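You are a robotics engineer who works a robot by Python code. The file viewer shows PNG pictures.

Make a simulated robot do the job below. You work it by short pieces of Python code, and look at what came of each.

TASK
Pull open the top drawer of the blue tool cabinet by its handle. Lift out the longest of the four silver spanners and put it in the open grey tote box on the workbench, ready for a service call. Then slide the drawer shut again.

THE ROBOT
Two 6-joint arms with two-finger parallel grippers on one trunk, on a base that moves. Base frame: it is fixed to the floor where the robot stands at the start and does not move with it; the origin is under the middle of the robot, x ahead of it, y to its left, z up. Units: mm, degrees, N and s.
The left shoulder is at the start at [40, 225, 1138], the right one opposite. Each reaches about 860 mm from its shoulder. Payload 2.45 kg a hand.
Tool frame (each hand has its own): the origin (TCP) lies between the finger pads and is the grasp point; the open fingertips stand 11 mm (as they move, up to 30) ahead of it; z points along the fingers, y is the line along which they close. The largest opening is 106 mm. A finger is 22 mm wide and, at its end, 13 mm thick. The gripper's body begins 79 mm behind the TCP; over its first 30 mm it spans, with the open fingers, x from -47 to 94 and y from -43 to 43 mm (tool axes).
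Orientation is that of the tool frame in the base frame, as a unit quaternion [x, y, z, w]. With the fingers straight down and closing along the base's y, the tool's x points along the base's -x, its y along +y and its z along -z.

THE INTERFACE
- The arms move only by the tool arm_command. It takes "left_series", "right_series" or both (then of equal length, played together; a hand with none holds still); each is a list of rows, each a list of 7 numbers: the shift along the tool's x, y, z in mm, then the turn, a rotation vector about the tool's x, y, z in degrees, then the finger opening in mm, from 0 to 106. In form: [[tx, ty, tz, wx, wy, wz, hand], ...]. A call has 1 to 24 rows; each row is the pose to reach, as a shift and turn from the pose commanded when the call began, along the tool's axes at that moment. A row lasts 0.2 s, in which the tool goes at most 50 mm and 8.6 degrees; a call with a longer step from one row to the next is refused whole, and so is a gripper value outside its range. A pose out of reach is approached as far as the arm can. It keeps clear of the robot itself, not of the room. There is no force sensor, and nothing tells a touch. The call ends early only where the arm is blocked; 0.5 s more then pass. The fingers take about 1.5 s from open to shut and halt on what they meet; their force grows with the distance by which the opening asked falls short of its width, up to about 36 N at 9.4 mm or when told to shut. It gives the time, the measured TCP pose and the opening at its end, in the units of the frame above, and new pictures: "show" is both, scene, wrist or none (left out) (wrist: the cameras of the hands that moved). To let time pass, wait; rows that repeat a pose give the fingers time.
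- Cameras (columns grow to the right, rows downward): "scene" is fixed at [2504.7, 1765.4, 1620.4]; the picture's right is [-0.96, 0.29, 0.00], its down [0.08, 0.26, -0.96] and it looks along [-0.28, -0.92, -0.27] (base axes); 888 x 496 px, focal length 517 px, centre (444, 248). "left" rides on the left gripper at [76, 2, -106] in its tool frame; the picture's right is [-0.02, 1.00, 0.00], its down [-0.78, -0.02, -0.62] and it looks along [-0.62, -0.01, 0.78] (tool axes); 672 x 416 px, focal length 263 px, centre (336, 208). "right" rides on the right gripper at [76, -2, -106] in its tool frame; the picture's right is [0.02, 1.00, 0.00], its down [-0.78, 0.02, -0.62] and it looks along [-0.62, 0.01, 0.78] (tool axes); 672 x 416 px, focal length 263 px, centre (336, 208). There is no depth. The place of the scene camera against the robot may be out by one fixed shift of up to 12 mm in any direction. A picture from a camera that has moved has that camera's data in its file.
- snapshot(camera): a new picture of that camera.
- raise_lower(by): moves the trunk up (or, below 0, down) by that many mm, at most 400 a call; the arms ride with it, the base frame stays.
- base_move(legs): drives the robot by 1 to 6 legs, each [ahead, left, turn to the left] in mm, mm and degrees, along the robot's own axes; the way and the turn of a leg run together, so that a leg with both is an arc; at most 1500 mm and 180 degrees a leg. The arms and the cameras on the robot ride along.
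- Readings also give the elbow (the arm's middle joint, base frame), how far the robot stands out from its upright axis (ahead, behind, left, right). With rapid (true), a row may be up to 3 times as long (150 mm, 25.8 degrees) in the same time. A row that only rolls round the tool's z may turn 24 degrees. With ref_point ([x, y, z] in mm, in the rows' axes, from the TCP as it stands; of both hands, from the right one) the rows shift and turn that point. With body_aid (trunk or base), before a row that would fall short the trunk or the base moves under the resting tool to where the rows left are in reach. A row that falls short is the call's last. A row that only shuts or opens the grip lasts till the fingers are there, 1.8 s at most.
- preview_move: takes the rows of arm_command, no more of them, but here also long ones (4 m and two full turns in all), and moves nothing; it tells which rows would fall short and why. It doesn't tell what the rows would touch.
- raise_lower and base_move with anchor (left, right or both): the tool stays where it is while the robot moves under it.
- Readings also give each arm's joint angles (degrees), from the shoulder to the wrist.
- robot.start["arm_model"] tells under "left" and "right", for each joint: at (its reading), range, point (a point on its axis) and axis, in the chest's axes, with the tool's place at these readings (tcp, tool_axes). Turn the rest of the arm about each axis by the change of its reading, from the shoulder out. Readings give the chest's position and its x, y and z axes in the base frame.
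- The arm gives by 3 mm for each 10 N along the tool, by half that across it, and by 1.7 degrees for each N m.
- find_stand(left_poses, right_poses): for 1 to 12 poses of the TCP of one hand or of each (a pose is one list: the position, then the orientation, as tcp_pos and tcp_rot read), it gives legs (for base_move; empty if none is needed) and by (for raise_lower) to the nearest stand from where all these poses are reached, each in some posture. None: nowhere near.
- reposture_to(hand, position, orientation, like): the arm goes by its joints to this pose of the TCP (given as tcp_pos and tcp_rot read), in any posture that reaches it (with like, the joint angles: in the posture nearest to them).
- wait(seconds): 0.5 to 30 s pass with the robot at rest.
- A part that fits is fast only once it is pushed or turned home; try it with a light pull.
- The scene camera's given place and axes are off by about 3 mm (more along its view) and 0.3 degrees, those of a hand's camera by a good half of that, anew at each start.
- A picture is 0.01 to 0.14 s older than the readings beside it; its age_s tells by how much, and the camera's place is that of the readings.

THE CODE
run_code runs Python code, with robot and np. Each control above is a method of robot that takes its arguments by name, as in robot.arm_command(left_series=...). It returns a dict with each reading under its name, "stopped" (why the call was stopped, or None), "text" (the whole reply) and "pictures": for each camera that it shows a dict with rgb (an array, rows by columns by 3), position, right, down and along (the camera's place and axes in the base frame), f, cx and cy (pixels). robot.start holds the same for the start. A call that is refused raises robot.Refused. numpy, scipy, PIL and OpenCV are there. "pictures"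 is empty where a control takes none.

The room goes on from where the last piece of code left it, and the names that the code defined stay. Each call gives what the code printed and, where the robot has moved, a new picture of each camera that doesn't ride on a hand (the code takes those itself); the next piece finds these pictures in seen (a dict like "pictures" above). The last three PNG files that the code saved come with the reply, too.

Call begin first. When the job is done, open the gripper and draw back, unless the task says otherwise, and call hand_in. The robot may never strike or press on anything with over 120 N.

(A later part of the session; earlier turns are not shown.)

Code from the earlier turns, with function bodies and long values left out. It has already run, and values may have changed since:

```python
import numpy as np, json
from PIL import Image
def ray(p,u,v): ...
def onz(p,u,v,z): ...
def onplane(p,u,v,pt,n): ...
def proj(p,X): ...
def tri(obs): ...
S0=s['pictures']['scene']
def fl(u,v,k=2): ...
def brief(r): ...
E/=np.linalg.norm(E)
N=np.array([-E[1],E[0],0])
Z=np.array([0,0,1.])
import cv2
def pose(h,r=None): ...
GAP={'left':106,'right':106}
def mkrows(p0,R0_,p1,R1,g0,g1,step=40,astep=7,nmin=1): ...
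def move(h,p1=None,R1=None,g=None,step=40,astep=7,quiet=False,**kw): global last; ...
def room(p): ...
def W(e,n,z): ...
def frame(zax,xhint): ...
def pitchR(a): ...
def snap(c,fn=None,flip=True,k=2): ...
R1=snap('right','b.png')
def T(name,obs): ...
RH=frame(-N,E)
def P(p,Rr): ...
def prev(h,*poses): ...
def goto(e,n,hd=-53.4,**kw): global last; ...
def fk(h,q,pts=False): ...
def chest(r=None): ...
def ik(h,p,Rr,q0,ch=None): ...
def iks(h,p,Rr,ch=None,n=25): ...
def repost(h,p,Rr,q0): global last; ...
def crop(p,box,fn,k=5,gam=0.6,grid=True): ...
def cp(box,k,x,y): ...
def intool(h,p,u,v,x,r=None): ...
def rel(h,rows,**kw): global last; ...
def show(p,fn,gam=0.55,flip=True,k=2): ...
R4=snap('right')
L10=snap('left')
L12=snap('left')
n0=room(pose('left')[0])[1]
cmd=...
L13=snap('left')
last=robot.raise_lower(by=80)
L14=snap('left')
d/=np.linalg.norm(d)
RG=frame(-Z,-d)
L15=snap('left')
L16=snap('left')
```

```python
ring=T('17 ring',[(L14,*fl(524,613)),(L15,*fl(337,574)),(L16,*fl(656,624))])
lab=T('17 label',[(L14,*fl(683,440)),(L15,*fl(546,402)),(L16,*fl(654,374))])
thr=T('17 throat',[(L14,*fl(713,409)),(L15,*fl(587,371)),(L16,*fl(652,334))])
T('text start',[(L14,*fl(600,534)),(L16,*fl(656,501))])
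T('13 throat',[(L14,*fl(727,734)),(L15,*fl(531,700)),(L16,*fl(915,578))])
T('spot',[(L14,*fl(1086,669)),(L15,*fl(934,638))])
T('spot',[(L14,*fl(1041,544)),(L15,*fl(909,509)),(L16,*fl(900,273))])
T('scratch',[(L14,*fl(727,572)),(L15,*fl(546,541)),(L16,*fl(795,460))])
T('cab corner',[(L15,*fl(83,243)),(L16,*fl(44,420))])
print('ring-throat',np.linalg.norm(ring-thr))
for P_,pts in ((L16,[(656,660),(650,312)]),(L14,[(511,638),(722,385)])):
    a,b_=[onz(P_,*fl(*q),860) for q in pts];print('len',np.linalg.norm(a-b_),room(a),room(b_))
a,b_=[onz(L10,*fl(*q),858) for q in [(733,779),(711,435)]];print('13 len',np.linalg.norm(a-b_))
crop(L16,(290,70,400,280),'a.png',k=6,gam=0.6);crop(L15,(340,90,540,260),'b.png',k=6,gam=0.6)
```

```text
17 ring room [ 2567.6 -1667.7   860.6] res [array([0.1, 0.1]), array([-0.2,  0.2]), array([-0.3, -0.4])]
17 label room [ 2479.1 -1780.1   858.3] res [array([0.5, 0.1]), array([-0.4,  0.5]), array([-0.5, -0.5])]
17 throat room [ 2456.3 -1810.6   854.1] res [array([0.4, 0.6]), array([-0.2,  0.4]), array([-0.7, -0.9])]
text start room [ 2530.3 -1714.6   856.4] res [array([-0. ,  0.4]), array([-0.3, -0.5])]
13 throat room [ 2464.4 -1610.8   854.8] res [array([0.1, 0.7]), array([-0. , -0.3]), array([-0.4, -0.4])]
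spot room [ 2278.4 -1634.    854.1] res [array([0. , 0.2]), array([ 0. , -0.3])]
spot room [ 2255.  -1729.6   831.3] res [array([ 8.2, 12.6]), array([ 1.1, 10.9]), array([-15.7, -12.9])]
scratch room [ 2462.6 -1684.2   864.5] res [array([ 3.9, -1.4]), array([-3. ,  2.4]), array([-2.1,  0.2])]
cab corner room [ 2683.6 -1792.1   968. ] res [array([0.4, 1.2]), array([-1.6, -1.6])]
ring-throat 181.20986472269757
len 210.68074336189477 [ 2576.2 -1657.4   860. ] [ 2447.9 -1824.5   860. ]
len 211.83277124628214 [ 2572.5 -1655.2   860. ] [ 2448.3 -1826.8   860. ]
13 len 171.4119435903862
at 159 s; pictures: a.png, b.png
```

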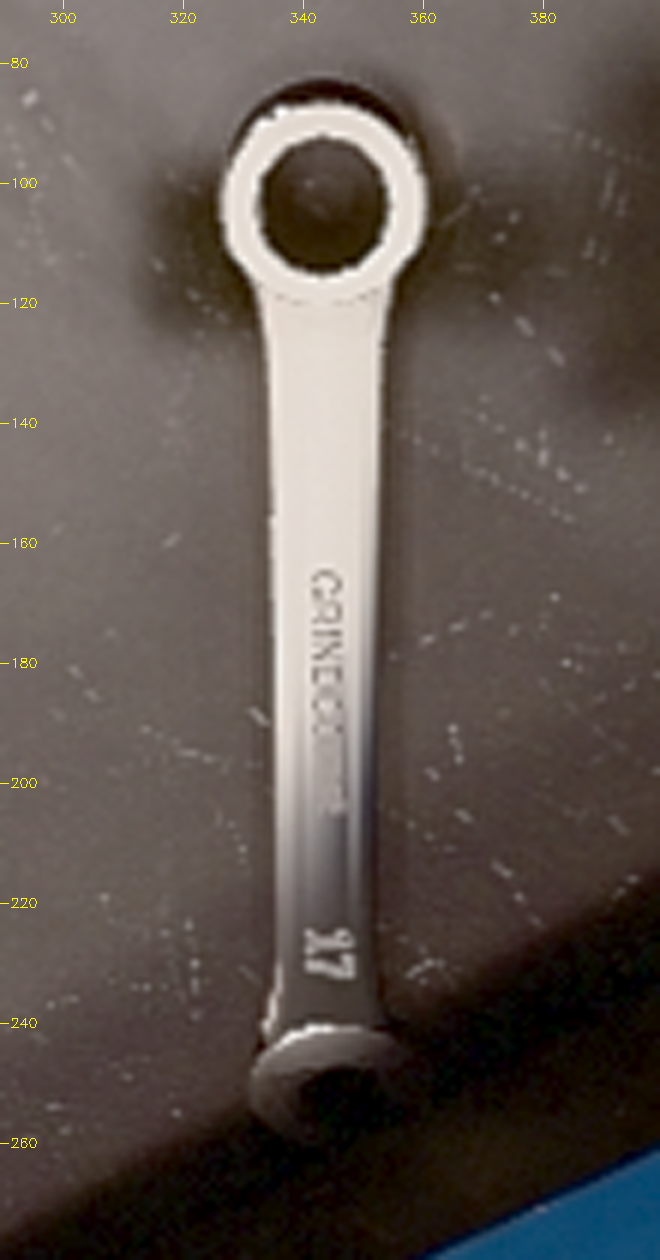

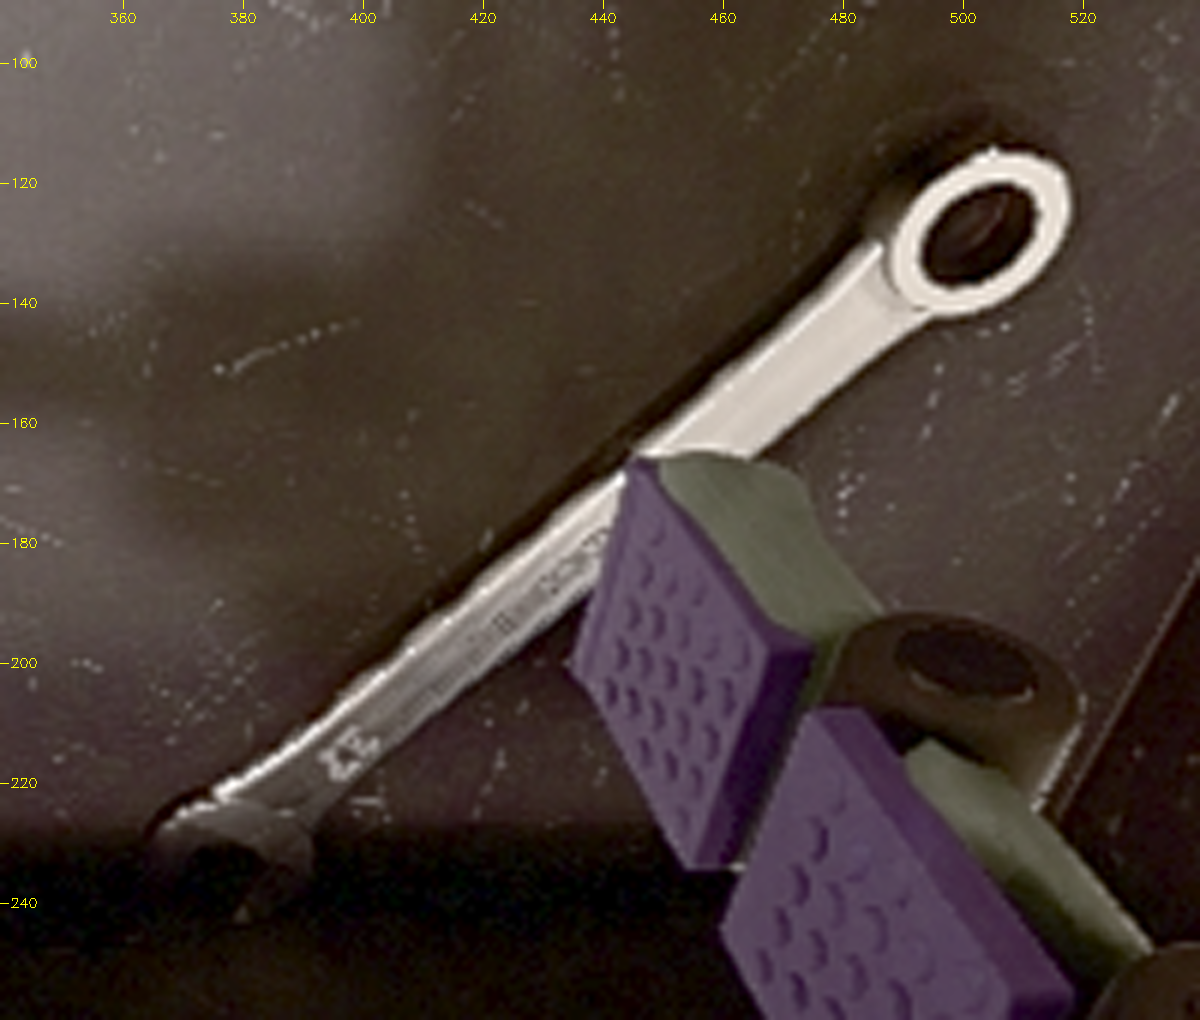

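```python
def warp(p,e0,e1,n0,n1,z,res=0.5):
    ee,nn=np.meshgrid(np.arange(e1,e0,-res),np.arange(n0,n1,res))
    X=ee[...,None]*E+nn[...,None]*N+z*Z-p['position']
    dz=X@p['along'];u=p['cx']+p['f']*(X@p['right'])/dz;v=p['cy']+p['f']*(X@p['down'])/dz
    return cv2.remap(p['rgb'],u.astype(np.float32),v.astype(np.float32),cv2.INTER_CUBIC)
def hp(a):
    g=np.log(a.astype(float).mean(2)+5);return cv2.GaussianBlur(g,(0,0),1.2)-cv2.GaussianBlur(g,(0,0),5)
for box in ((2380,2480,-1720,-1640),(2330,2430,-1790,-1690),(2575,2625,-1740,-1690)):
  for A,B,nm in ((L14,L15,'14-15'),(L14,L16,'14-16'),(L15,L16,'15-16')):
    best=[]
    for z in np.arange(842,862,1.):
        a=hp(warp(A,*box,z));b_=hp(warp(B,*box,z))
        m=cv2.matchTemplate(a.astype(np.float32),b_[4:-4,4:-4].astype(np.float32),cv2.TM_CCOEFF_NORMED)
        best.append((m[4,4],z,m.max()))
    print(box,nm,['%.2f'%x for x in max(best)])
Image.fromarray(np.hstack([(255*(warp(P_,2380,2640,-1850,-1600,857)/255.)**.5).astype(np.uint8) for P_ in (L14,L15,L16)])).save('a.png')
```

```text
(2380, 2480, -1720, -1640) 14-15 ['0.78', '852.00', '0.79']
(2380, 2480, -1720, -1640) 14-16 ['0.20', '848.00', '0.23']
(2380, 2480, -1720, -1640) 15-16 ['0.20', '850.00', '0.20']
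(2330, 2430, -1790, -1690) 14-15 ['0.47', '853.00', '0.47']
(2330, 2430, -1790, -1690) 14-16 ['0.29', '848.00', '0.31']
(2330, 2430, -1790, -1690) 15-16 ['0.47', '850.00', '0.48']
(2575, 2625, -1740, -1690) 14-15 ['0.81', '850.00', '0.81']
(2575, 2625, -1740, -1690) 14-16 ['0.51', '847.00', '0.72']
(2575, 2625, -1740, -1690) 15-16 ['0.62', '849.00', '0.78']
at 159 s; pictures: a.png
```

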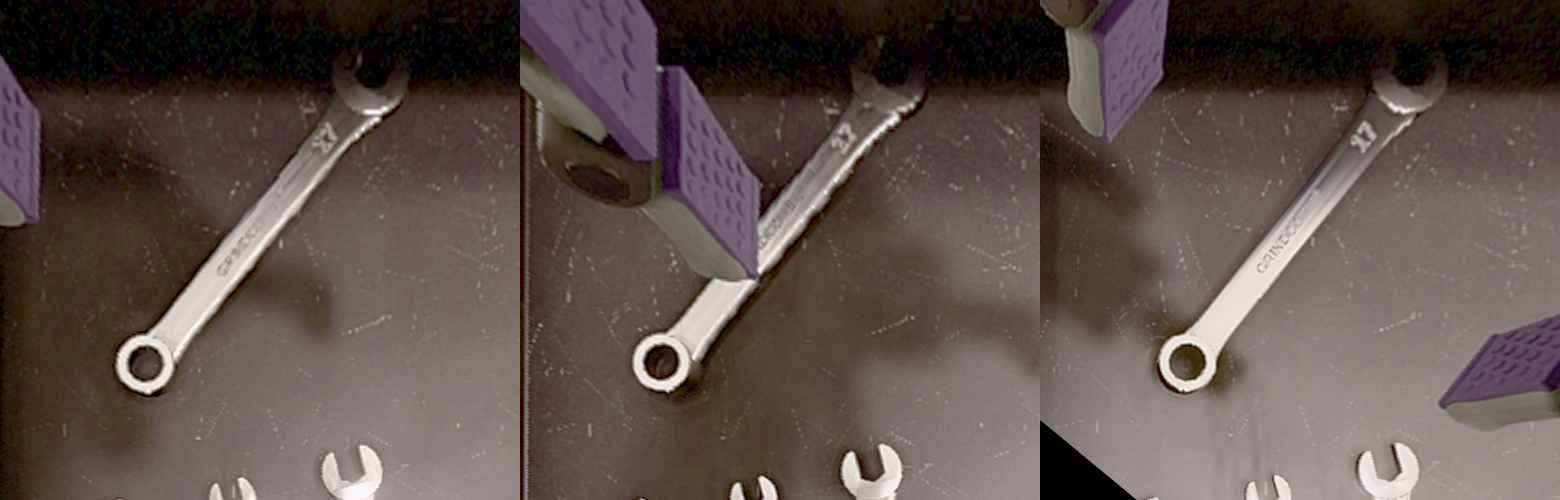

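```python
d=thr-ring;d[2]=0;d/=np.linalg.norm(d);print(room(d))
t=np.radians(6);zg=-Z*np.cos(t)+d*np.sin(t);RG=frame(zg,-d)
G=ring+68*d;G[2]=851   # where the fingertips' middle goes
def tcp_for(tip): return tip-27*zg
move('left',tcp_for(G+[0,0,75])-d*10,RG,g=40)
move('left',tcp_for(G+[0,0,28]),RG,step=15)
L17=snap('left');show(L17,'a.png',gam=0.55)
R5=snap('right');show(R5,'b.png')
```

```text
[-0.6 -0.8  0. ]
left -> [3055.7  135.5  952.4] room [ 2534.5 -1712.4   952.4] err [ 1.3 -0.4 -0.5] ang 0.5 gap 39.8 stopped None J [121.6, 7.8, 0.0, 74.3, -0.5, -42.6, -44.5]
left -> [3051.6  127.2  906.8] room [ 2526.2 -1716.6   906.8] err [-2.6  1.3  0.9] ang 0.2 gap 39.8 stopped None J [114.5, 6.8, 0.0, 69.6, 2.4, -40.6, -46.1]
at 162 s; pictures: scene, a.png, b.png
```

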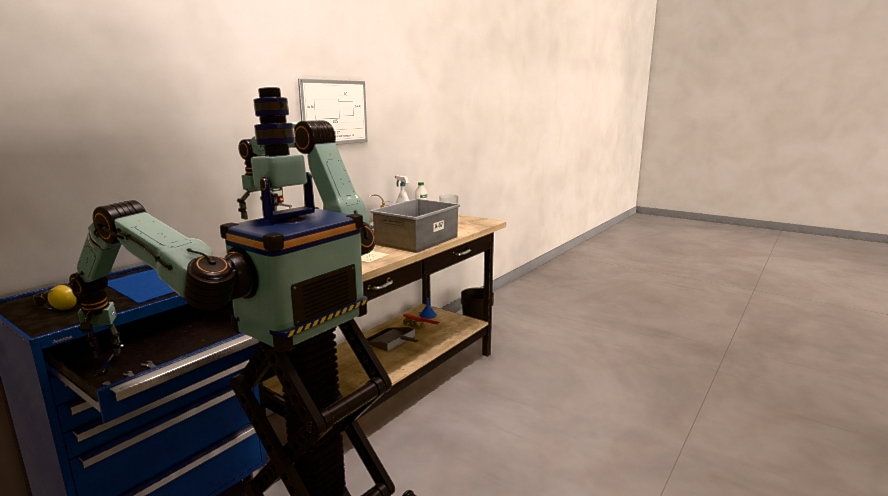

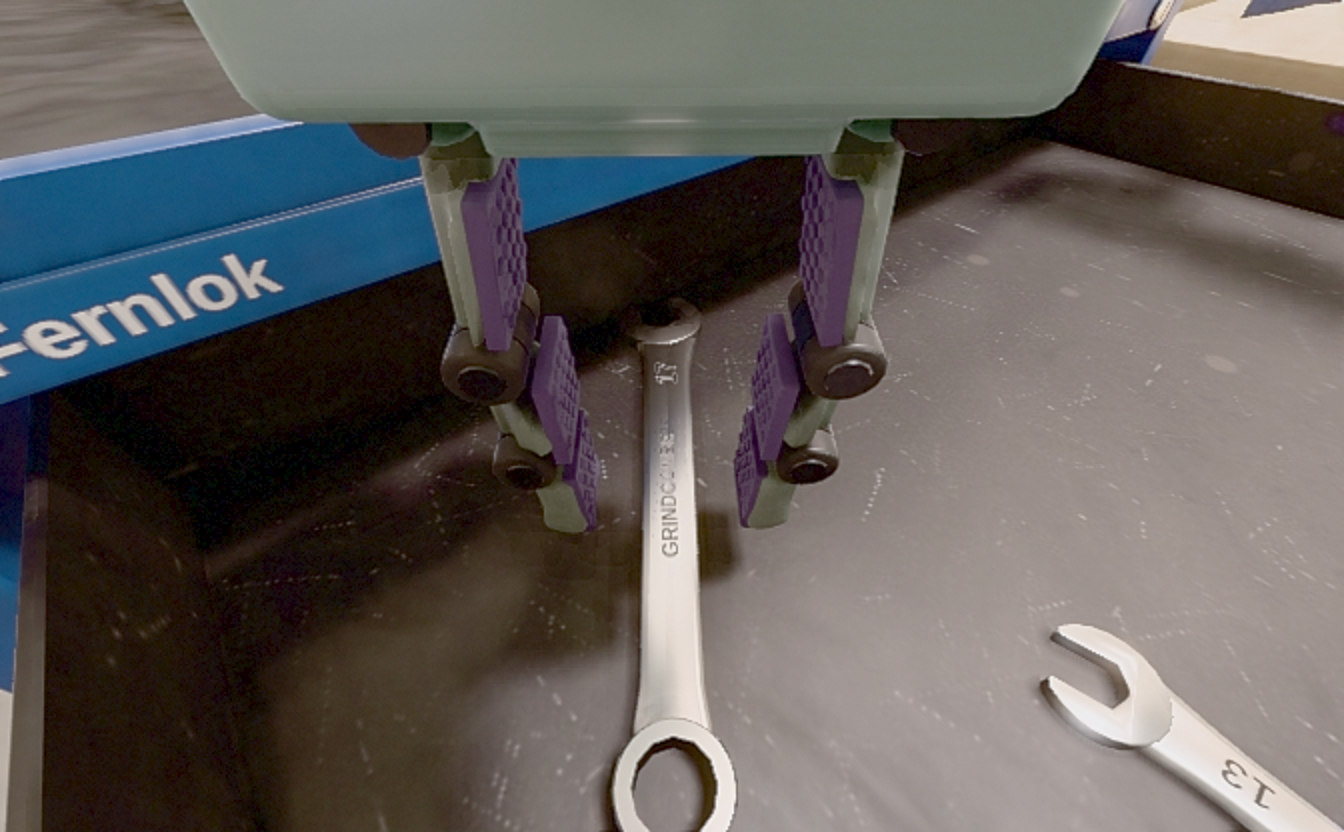

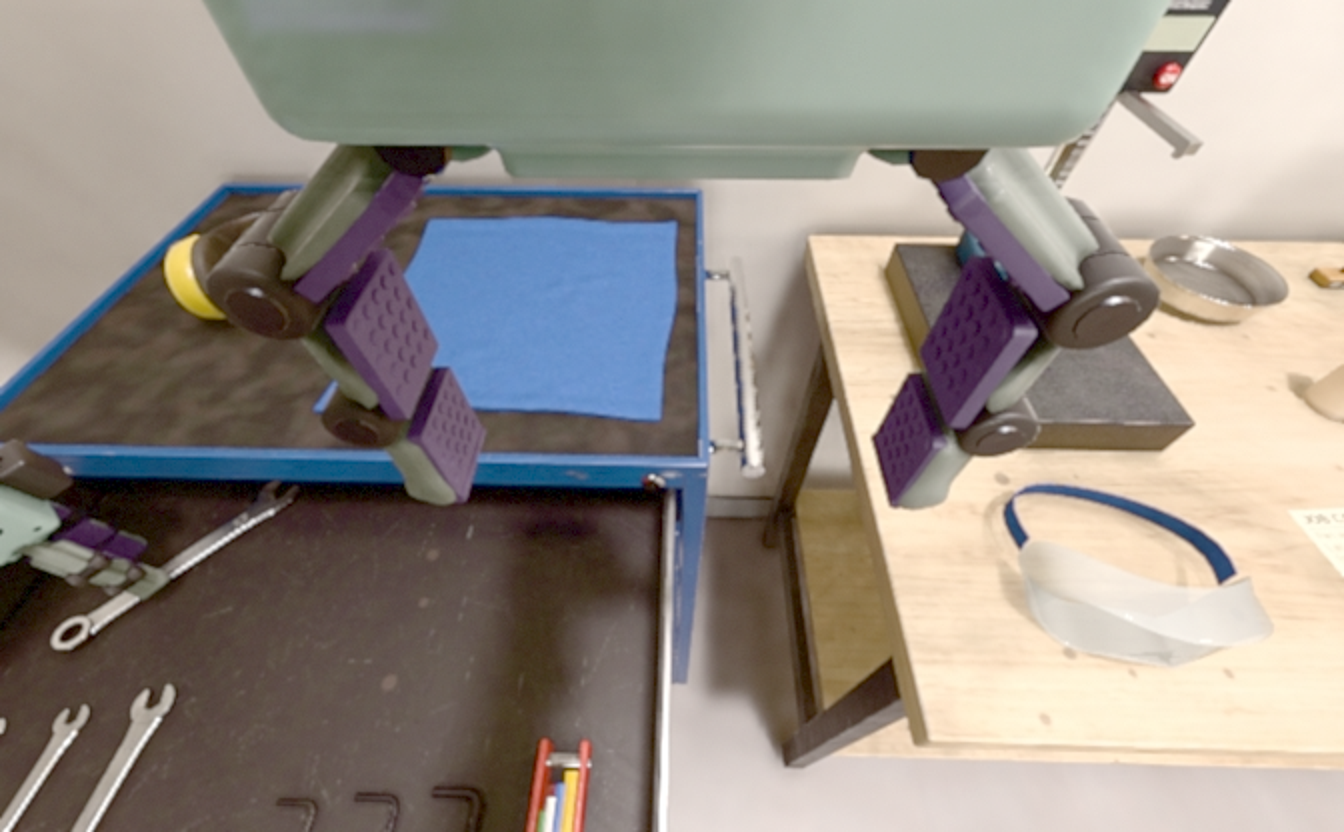

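```python
T('text start',[(L14,*fl(600,534)),(L16,*fl(656,501)),(L17,*fl(671,557))])
T('17',[(L15,*fl(546,402)),(L16,*fl(654,374)),(L17,*fl(667,374))])
def wrel(h,v,n=1,g=None,hold=0):
    g=GAP[h] if g is None else g
    dv=pose(h)[1].inv().apply(v)
    return rel(h,[list(dv*i/n)+[0,0,0,g] for i in range(1,n+1)]+[list(dv)+[0,0,0,g]]*hold)
z0=pose('left')[0][2];c=0
for dz in (18,4,3,2,2):
    wrel('left',[0,0,-dz],n=max(1,dz//5),g=32,hold=1);c+=dz
    print('  cmd',z0-c,'lag %.1f'%(pose('left')[0][2]-(z0-c)))
L18=snap('left');crop(L18,(240,60,440,280),'a.png',k=5)
```

```text
text start room [ 2530.  -1713.4   858.7] res [array([0. , 0.3]), array([-1.2, -0. ]), array([ 1.5, -0.5])]
17 room [ 2479.1 -1778.7   860.1] res [array([0.1, 0.6]), array([-1.3, -0.1]), array([ 1.3, -0.6])]
left room [ 2526.8 -1718.4   887.9] gap 32.3 stopped None J [112.2, 6.9, 0.0, 68.4, 2.9, -39.5, -46.7]
  cmd 888.8 lag -0.9
left room [ 2527.2 -1716.9   884.4] gap 32.3 stopped None J [111.8, 6.8, 0.0, 68.5, 3.0, -39.1, -46.7]
  cmd 884.8 lag -0.4
left room [ 2527.2 -1716.2   883.8] gap 32.3 stopped None J [111.5, 6.8, 0.0, 68.2, 3.0, -38.9, -46.7]
  cmd 881.8 lag 2.0
left room [ 2527.1 -1716.1   883.8] gap 32.3 stopped None J [111.4, 6.8, 0.0, 68.2, 2.9, -38.8, -46.7]
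  cmd 879.8 lag 4.0
left room [ 2527.1 -1716.1   883.7] gap 32.3 stopped None J [111.3, 6.8, 0.0, 68.0, 2.9, -38.9, -46.7]
  cmd 877.8 lag 5.9
at 165 s; pictures: scene, a.png
```

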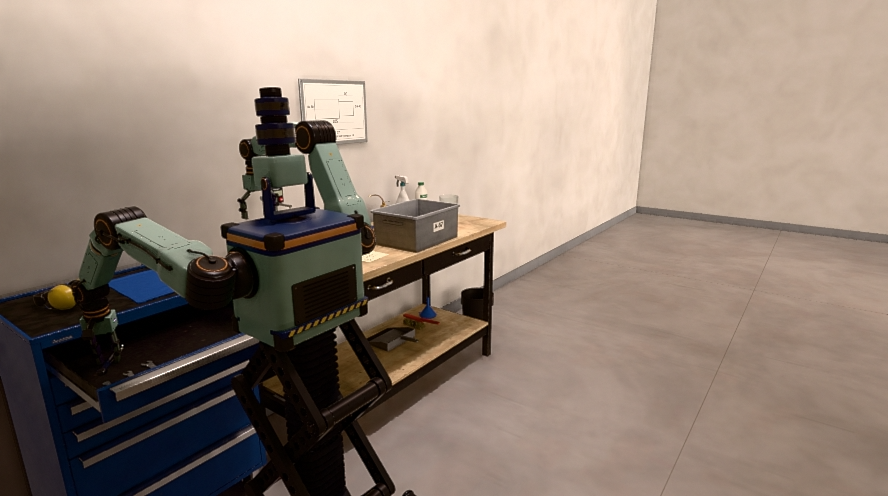

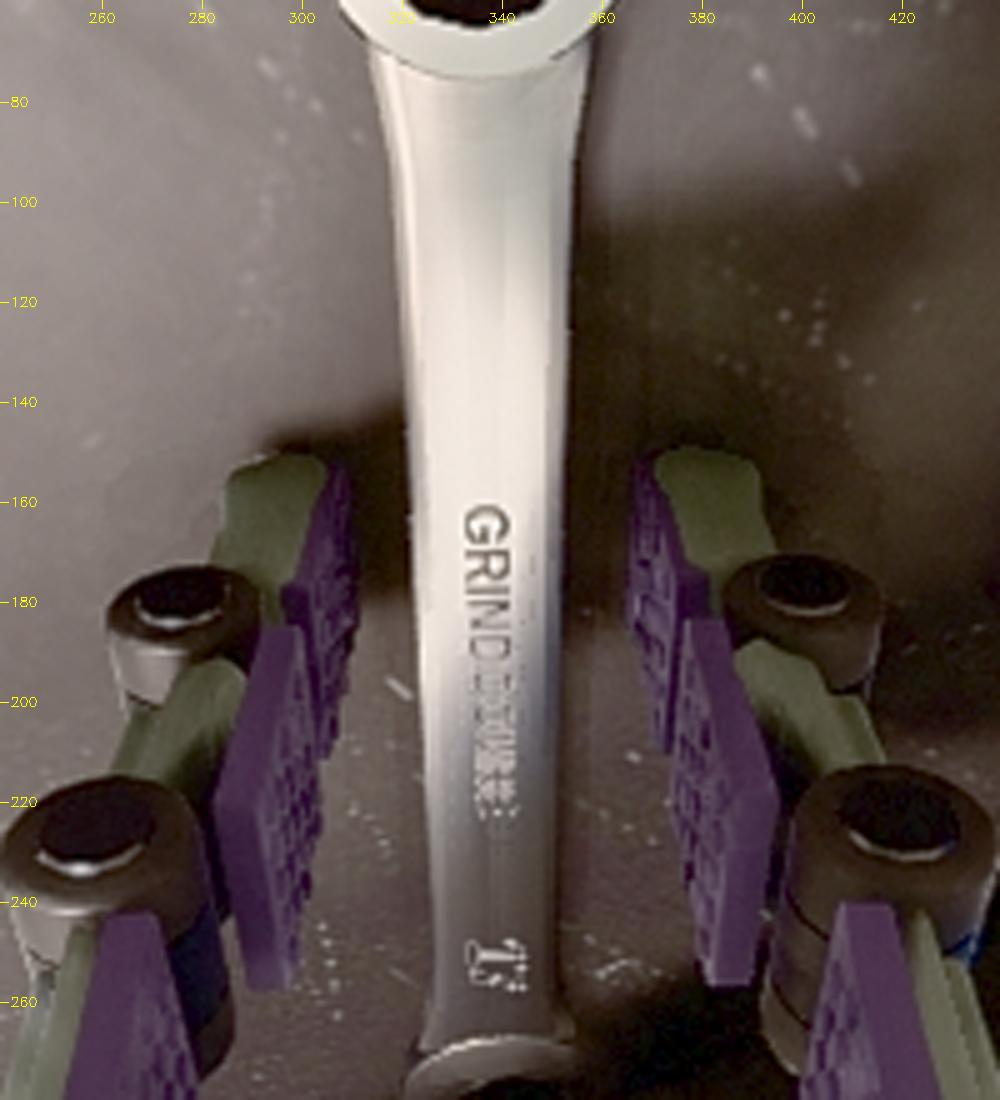

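```python
wrel('left',[0,0,5.5],g=32,hold=1)
b=(240,60,440,280)
X=T('text start',[(L14,*fl(600,534)),(L16,*fl(656,501)),(L17,*fl(671,557)),(L18,*cp(b,5,487,505))])
X=T('text start',[(L17,*fl(671,557)),(L18,*cp(b,5,487,505))])
pp,Rr=pose('left');print(Rr.inv().apply(X-pp))
for nm,xy,x in (('tipL near',(340,455),10),('tipR near',(640,453),10),('tipL far',(357,590),-10),('tipR far',(627,590),-10)):
    print(nm,intool('left',L18,*cp(b,5,*xy),x))
print('scratch',T('s',[(L17,*fl(728,416)),(L18,*cp(b,5,398,687))]))
move('right',W(2120,-1700,1130),frame(-Z+0.25*E,-E+0.0*N))
R6=snap('right');show(R6,'a.png')
```

```text
left room [ 2527.1 -1716.4   883.8] gap 32.3 stopped None J [111.6, 6.8, 0.0, 68.4, 2.8, -39.0, -46.6]
text start room [ 2530.  -1713.4   858.3] res [array([-0. ,  0.2]), array([-1.2, -0.2]), array([ 1.5, -0.8]), array([0.2, 0.7])]
text start room [ 2526.5 -1717.    850.4] res [array([ 0.7, -0. ]), array([-0.7,  0. ])]
[ 2.6 -0.1 33.3]
tipL near [ 10.  -16.2  32.2]
tipR near [10.  17.7 31. ]
tipL far [-10.  -16.1  35.5]
tipR far [-10.   17.4  34.1]
s room [ 2682.9 -1551.8  1139.7] res [array([5.4, 5.7]), array([-5. , -5.3])]
scratch [3079.2  352.9 1139.7]
right -> [2715.2 -100.5 1129. ] room [ 2120.4 -1698.9  1129. ] err [-0.3  1.1 -1. ] ang 0.2 gap 106.1 stopped None J [136.6, -3.9, 0.0, 68.9, 18.2, -67.9, -94.3]
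at 169 s; pictures: scene, a.png
```

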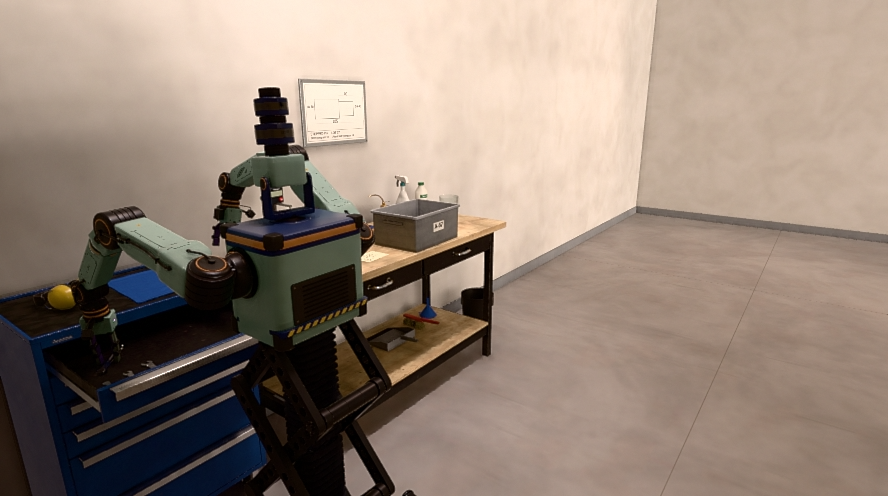

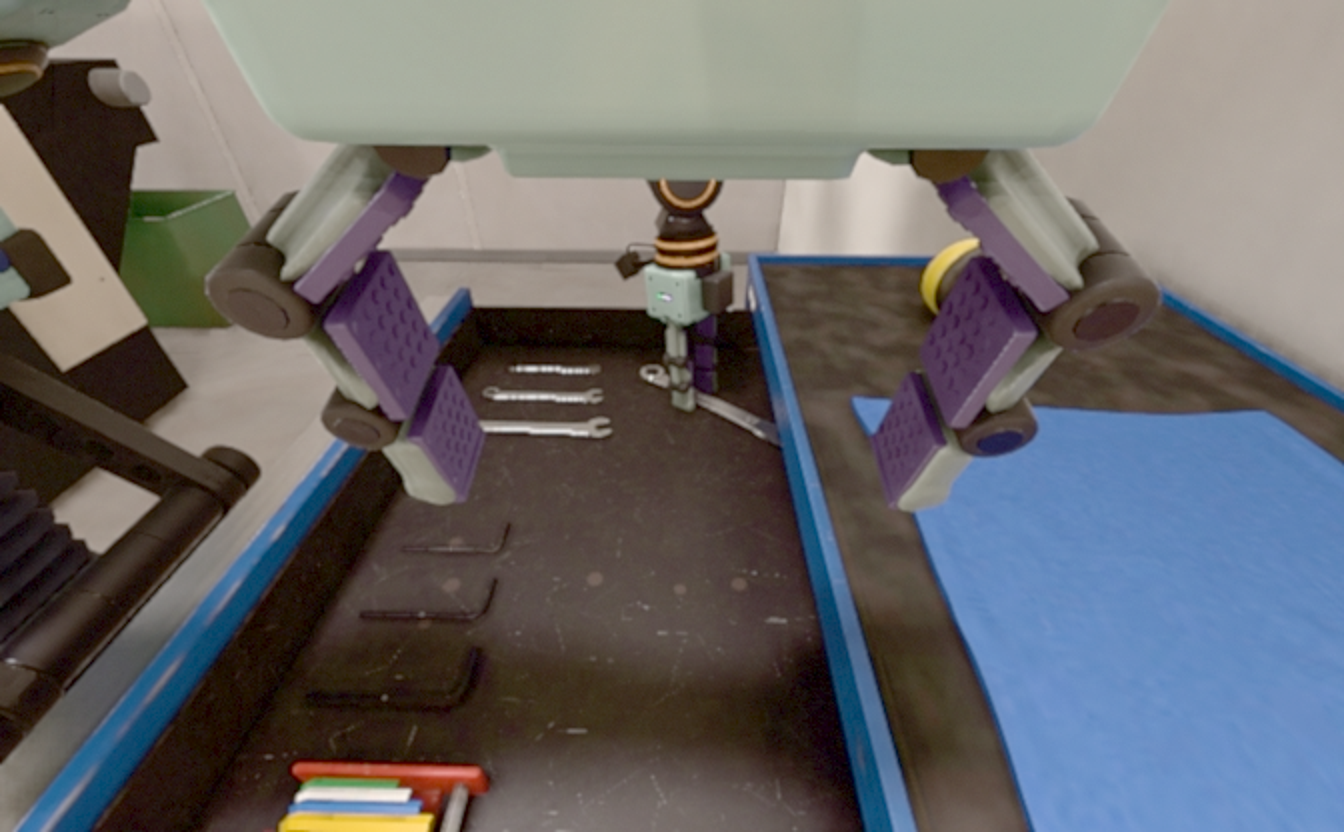

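```python
rel('left',[[0,0,0,0,0,0,24],[0,0,0,0,0,0,24]])
rel('left',[[0,0,0,0,0,0,0]]*3)
L19=snap('left');crop(L19,(240,60,440,280),'a.png',k=4)
wrel('left',[0,0,15],n=5,hold=1)
L20=snap('left');crop(L20,(240,60,440,280),'b.png',k=4)
R7=snap('right');crop(R7,(260,170,400,300),'c.png',k=7)
```

```text
left room [ 2526.9 -1716.2   884.1] gap 24.1 stopped None J [111.6, 6.8, 0.0, 68.3, 3.0, -38.9, -46.7]
left room [ 2527.  -1716.3   883.9] gap 17.6 stopped None J [111.5, 6.8, 0.0, 68.3, 3.0, -38.9, -46.7]
left room [ 2527.1 -1715.9   897.7] gap 17.6 stopped None J [113.6, 6.9, 0.0, 69.4, 2.4, -39.9, -46.3]
at 172 s; pictures: scene, a.png, b.png, c.png
```

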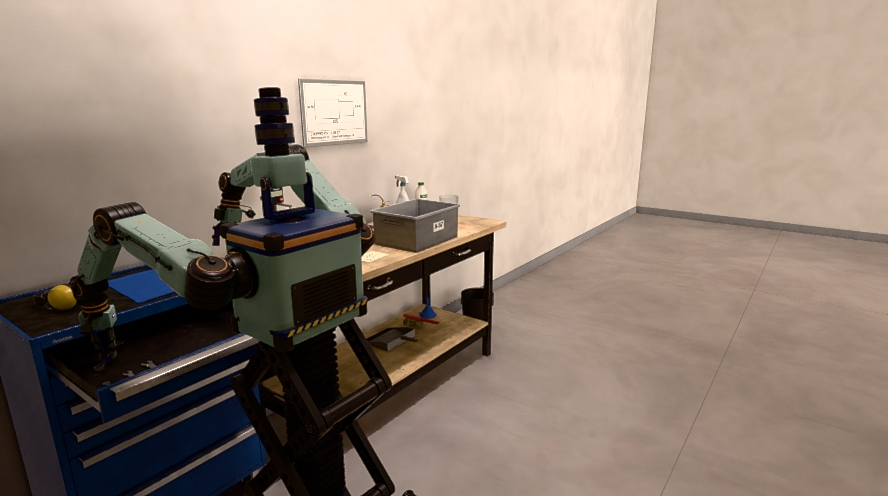

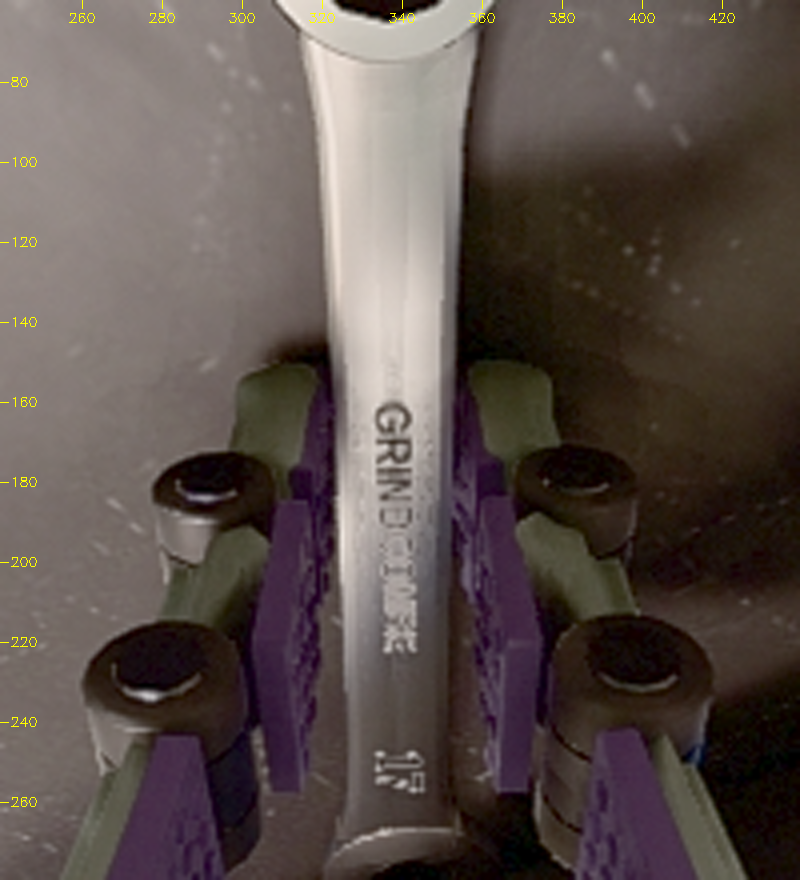

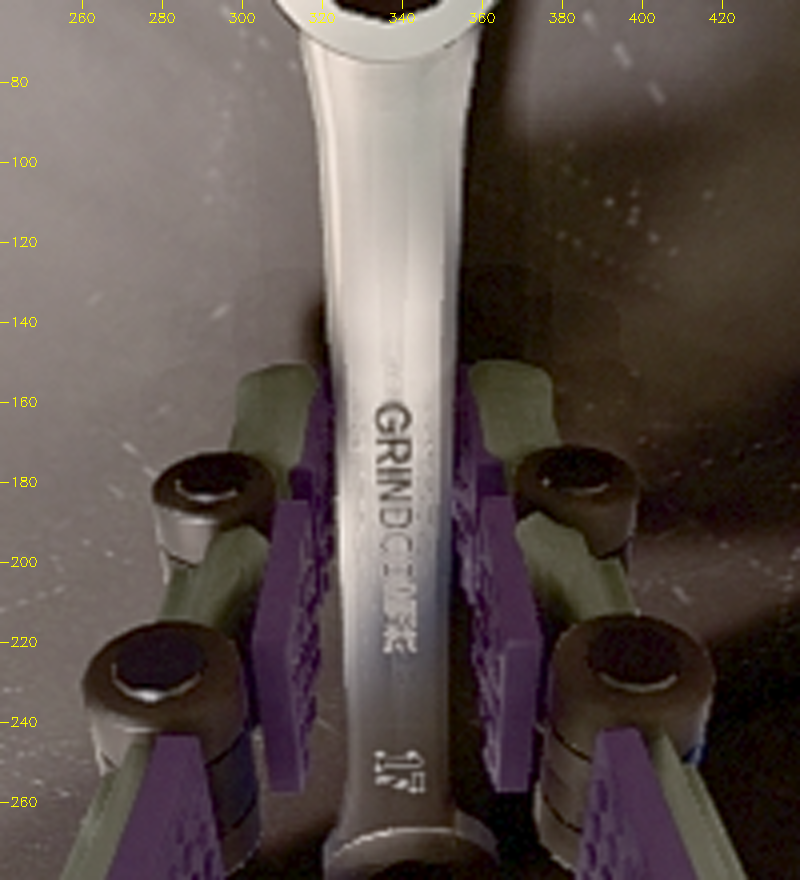

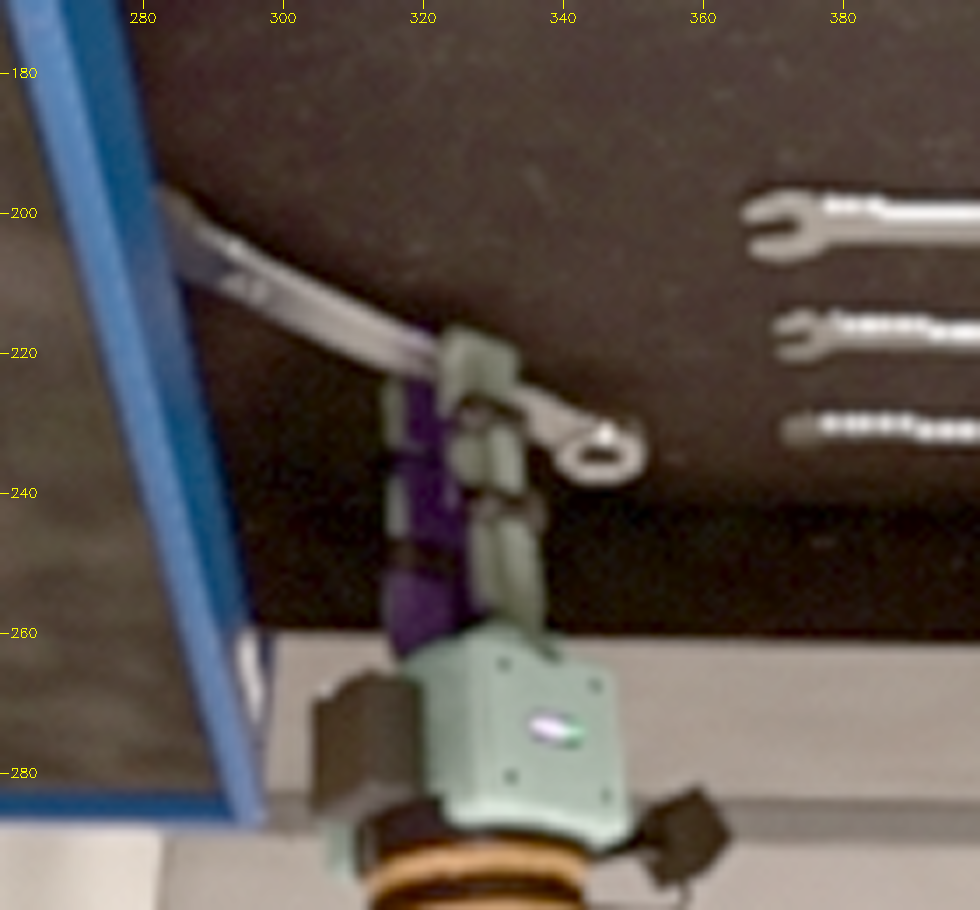

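```python
wrel('left',[0,0,18],n=3)
wrel('left',95*N-20*E,n=8)
wrel('left',[0,0,120],n=8)
wrel('left',np.array([0,0,130])-20*E,n=7)
L21=snap('left');show(L21,'a.png')
move('right',W(2030,-1600,1230),pitchR(0))
move('right',W(2020,-1520,1230),pitchR(0))
```

```text
left room [ 2528.5 -1717.4   915.3] gap 17.6 stopped None J [115.9, 7.0, 0.0, 70.5, 1.9, -41.2, -45.8]
left room [ 2507.  -1621.2   915.6] gap 17.6 stopped None J [127.9, 6.7, 0.0, 98.9, 0.3, -24.5, -43.8]
left room [ 2505.8 -1623.3  1035.3] gap 17.6 stopped None J [143.6, 6.6, 0.0, 100.3, -2.0, -38.8, -40.7]
left room [ 2486.3 -1621.8  1166.2] gap 17.6 stopped None J [156.0, 2.5, 0.0, 93.6, 1.9, -57.9, -40.1]
right -> [2582.6  -75.2 1230.3] room [ 2029.  -1599.6  1230.3] err [-1.1 -0.3  0.3] ang 0.5 gap 106.1 stopped None J [160.0, 1.3, 0.0, 87.6, -0.8, -72.6, 0.0]
right -> [2545.8  -33.9 1230.1] room [ 2024.  -1544.5  1230.1] err [ 17.9 -17.3   0.1] ang 0.3 gap 106.1 stopped None J [169.7, 2.2, 0.0, 100.6, -2.4, -69.3, 0.4]
at 185 s; pictures: scene, a.png
```

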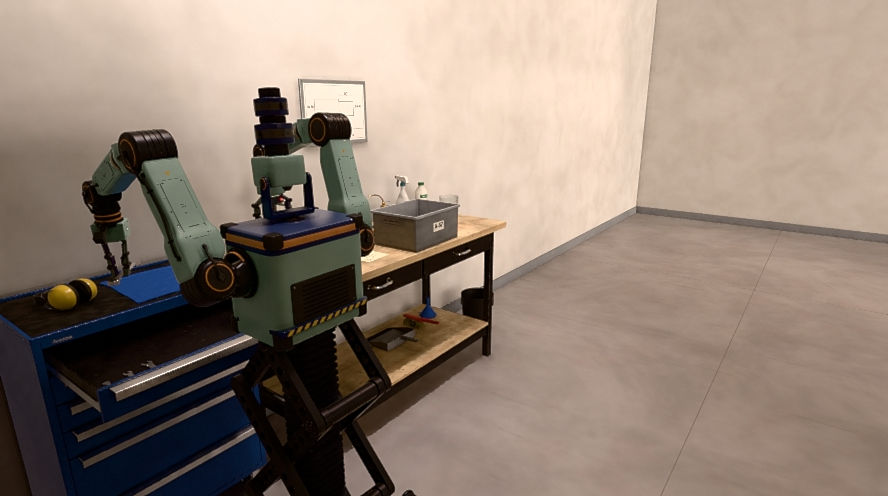

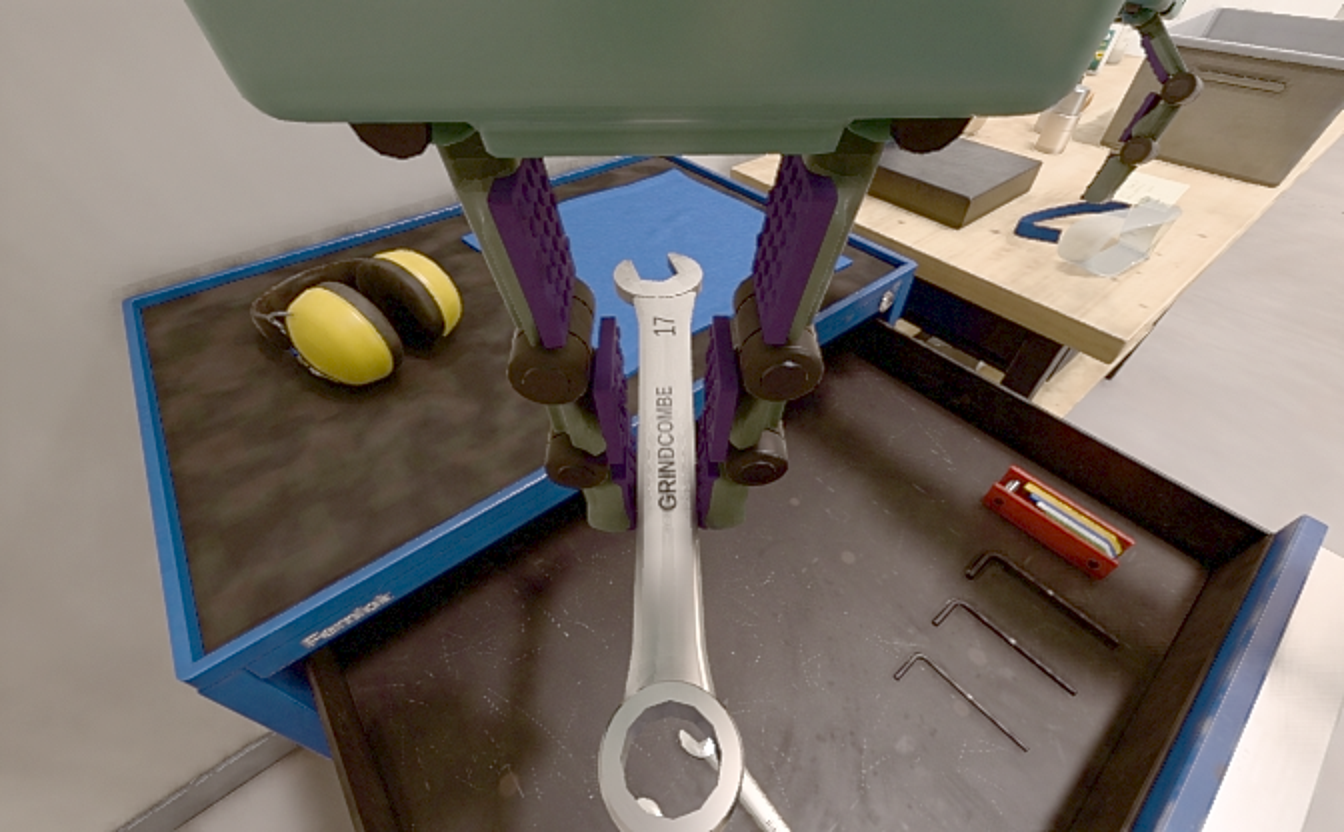

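```python
bb=(210,150,520,350)
T('bench corner',[(R4,*fl(712,389)),(R5,*fl(925,741)),(S0,*cp(bb,5,522,708)),(R1,*fl(1029,587))])
T('tote bot front-left',[(L21,*fl(1275,187)),(S0,*cp(bb,5,1033,511))])
T('tote bot back-left',[(L21,*fl(1101,143)),(S0,*cp(bb,5,825,472)),(R4,*fl(1219,226))])
for nm,xy in (('FL',(1033,511)),('BL',(825,472)),('FR',(1237,435))): print(nm,room(onz(S0,*cp(bb,5,*xy),890)))
for z in (1040,1060,1080):
    print(z,[room(onz(S0,*cp(bb,5,*xy),z)) for xy in ((1035,338),(803,303),(1250,275),(1038,245))])
```

```text
bench corner room [ 1847.9 -1588.7   904.6] res [array([0.9, 3.2]), array([-2.2, -2.6]), array([0.7, 2.6]), array([0.2, 3.8])]
tote bot front-left room [ 1209.1 -1603.8   914.2] res [array([-1.4,  2.2]), array([-0. ,  1.4])]
tote bot back-left room [ 1218.5 -1866.4   910.4] res [array([-0.8,  0.2]), array([0.6, 1.7]), array([-0.6,  4.2])]
FL [ 1126.2 -1671.7   890. ]
BL [ 1142.2 -1944.6   890. ]
FR [  753.5 -1680.4   890. ]
1040 [array([ 1022.4, -1750.9,  1040. ]), array([ 1034.9, -2072.9,  1040. ]), array([  607.6, -1764.9,  1040. ]), array([  603.6, -2087.8,  1040. ])]
1060 [array([ 1092.8, -1693.2,  1060. ]), array([ 1104.8, -2004.1,  1060. ]), array([  692.2, -1706.6,  1060. ]), array([  688.3, -2018.5,  1060. ])]
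1080 [array([ 1163.1, -1635.5,  1080. ]), array([ 1174.7, -1935.2,  1080. ]), array([  776.9, -1648.4,  1080. ]), array([  773.1, -1949.1,  1080. ])]
at 185 s; pictures: none, as the robot has not moved
```

```python
last=robot.raise_lower(by=50)
goto(2260,-930)
goto(1500,-930)
goto(790,-930)
goto(790,-1120)
print(room(pose('left')[0]),last['left_finger_gap'],room(pose('right')[0]))
L22=snap('left');show(L22,'a.png',gam=0.8)
R8=snap('right');show(R8,'b.png',gam=0.8)
```

```text
leg [-180.    -0.3    0. ] -> base room [2260.2 -926.4    0. ] -53.5 None
leg [   4.8 -760.2    0.1] -> base room [1494.  -938.7    0. ] -53.1 None
leg [ -12.6 -703.9   -0.3] -> base room [ 787.  -932.5    0. ] -52.3 None
leg [187.5  -0.6  -1.1] -> base room [  792.9 -1121.1     0. ] -53.2 None
[ 1017.5 -1633.   1215.3] 17.6 [  555.2 -1556.5  1278.8]
at 214 s; pictures: scene, a.png, b.png
```

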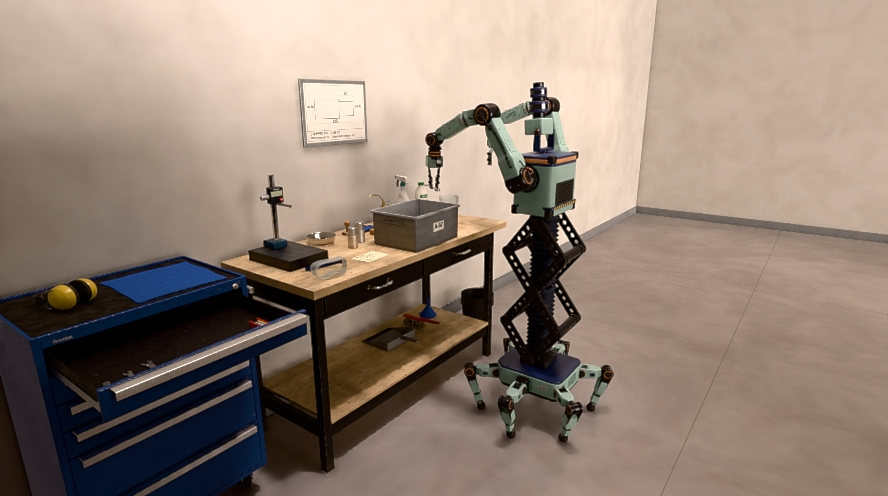

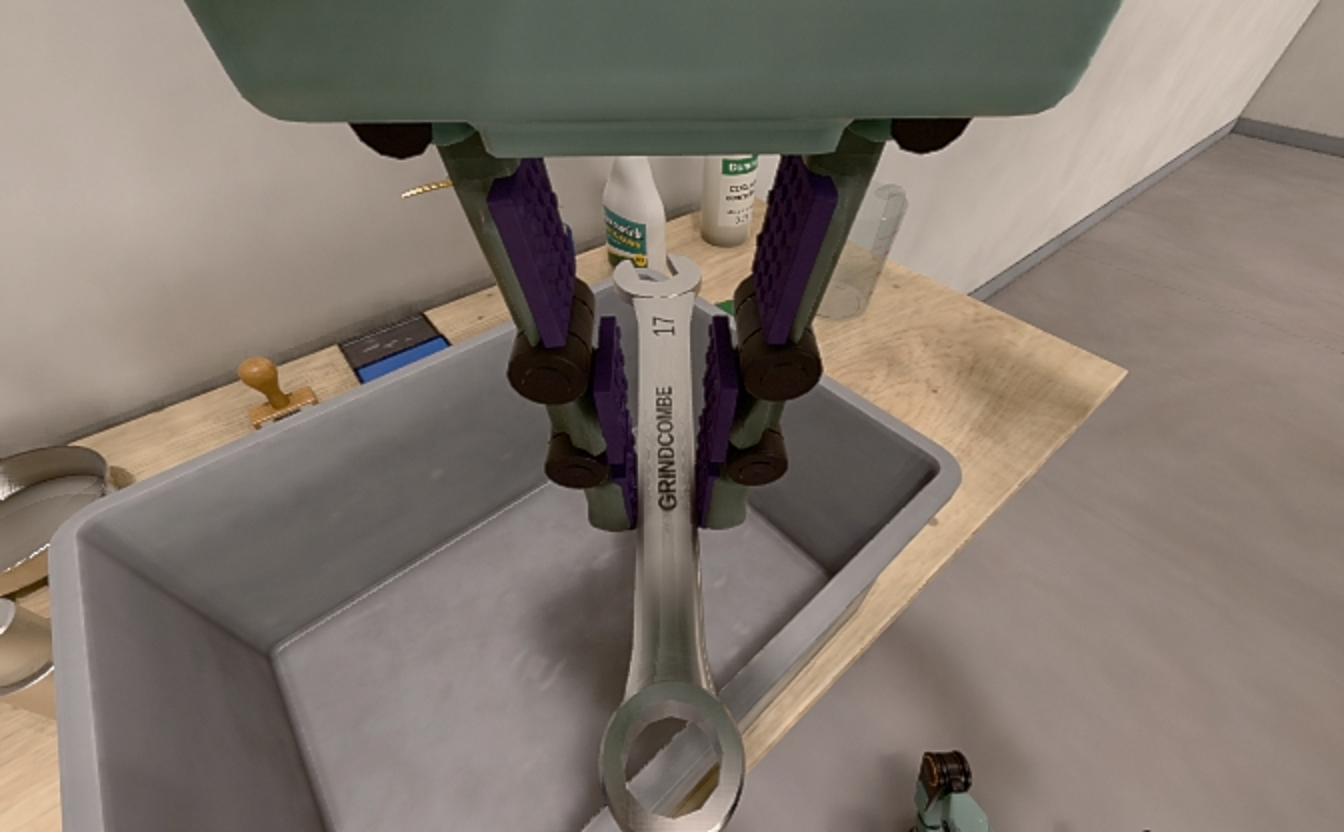

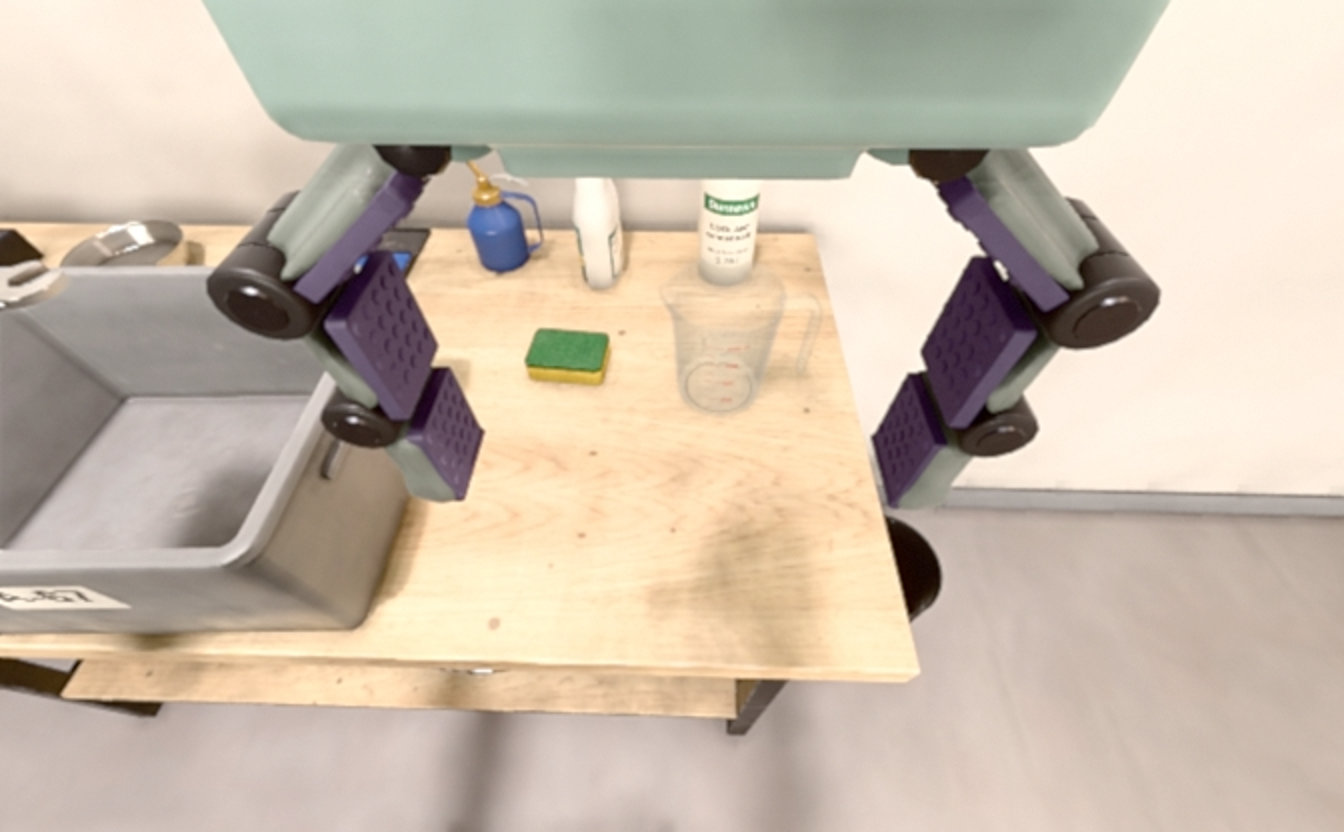

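```python
T('floor BL',[(L22,*fl(272,655)),(R8,*fl(126,397))])
T('rim inner FR',[(L22,*fl(940,469)),(R8,*fl(229,546))])
T('rim outer FR',[(L22,*fl(961,474)),(R8,*fl(243,562)),(S0,*cp(bb,5,1248,275))])
T('bench FR corner',[(L22,*fl(1127,371)),(R8,*fl(919,671)),(S0,*cp(bb,5,1480,357))])
T('rim outer BL',[(L22,*fl(54,535)),(S0,*cp(bb,5,805,303))])
for z in (1075,1085,1095): print(z,'inner BL',room(onz(L22,*fl(77,531),z)),'inner FR',room(onz(L22,*fl(940,469),z)))
```

```text
floor BL room [ 1212.4 -1863.9   907.3] res [array([-0.3, -0.6]), array([0. , 0.4])]
rim inner FR room [  836.6 -1612.   1074.9] res [array([-1. , -1.2]), array([-0.5,  1.3])]
rim outer FR room [  828.9 -1605.9  1081.3] res [array([-1.3,  4.9]), array([6.4, 6.7]), array([1.4, 2.2])]
bench FR corner room [  358.1 -1589.9   912.3] res [array([-3.1,  3.1]), array([4.2, 3.3]), array([0.7, 1.1])]
rim outer BL room [ 1227.1 -1874.1  1088.6] res [array([9.2, 5.8]), array([1.1, 1.5])]
1075 inner BL [ 1219.6 -1873.5  1075. ] inner FR [  836.  -1613.7  1075. ]
1085 inner BL [ 1213.5 -1860.4  1085. ] inner FR [  846.  -1611.6  1085. ]
1095 inner BL [ 1207.3 -1847.4  1095. ] inner FR [  856.1 -1609.6  1095. ]
at 214 s; pictures: none, as the robot has not moved
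```

```python
goto(800,-1170)
RP=frame(-Z*np.cos(t)-E*np.sin(t),E)
move('left',W(1050,-1742,1190),RP,step=15,astep=4)
move('left',W(1050,-1742,1110),RP,step=15)
L23=snap('left');show(L23,'a.png',gam=0.8)
move('right',W(690,-1700,1270),frame(-Z,-E))
R9=snap('right');show(R9,'b.png',gam=0.9)
```

```text
leg [48.9  6.9 -0.2] -> base room [  801.4 -1174.8     0. ] -53.5 None
left -> [1881.  -771.8 1190.6] room [ 1050.4 -1740.8  1190.6] err [-0.4  1.2  0.6] ang 0.4 gap 17.6 stopped None J [141.6, 6.6, 0.0, 74.5, 1.3, -67.2, -94.3]
left -> [1882.8 -771.2 1109.5] room [ 1052.2 -1741.4  1109.5] err [ 1.4  1.8 -0.5] ang 0.3 gap 17.6 stopped None J [135.1, 6.7, 0.0, 78.4, 1.1, -57.2, -95.6]
right -> [1563.4 -954.6 1269.6] room [  686.5 -1698.3  1269.6] err [-3.9 -0.8 -0.4] ang 2.8 gap 106.1 stopped None J [152.4, -14.8, 0.0, 75.6, 13.4, -76.4, -83.6]
at 223 s; pictures: scene, a.png, b.png
```

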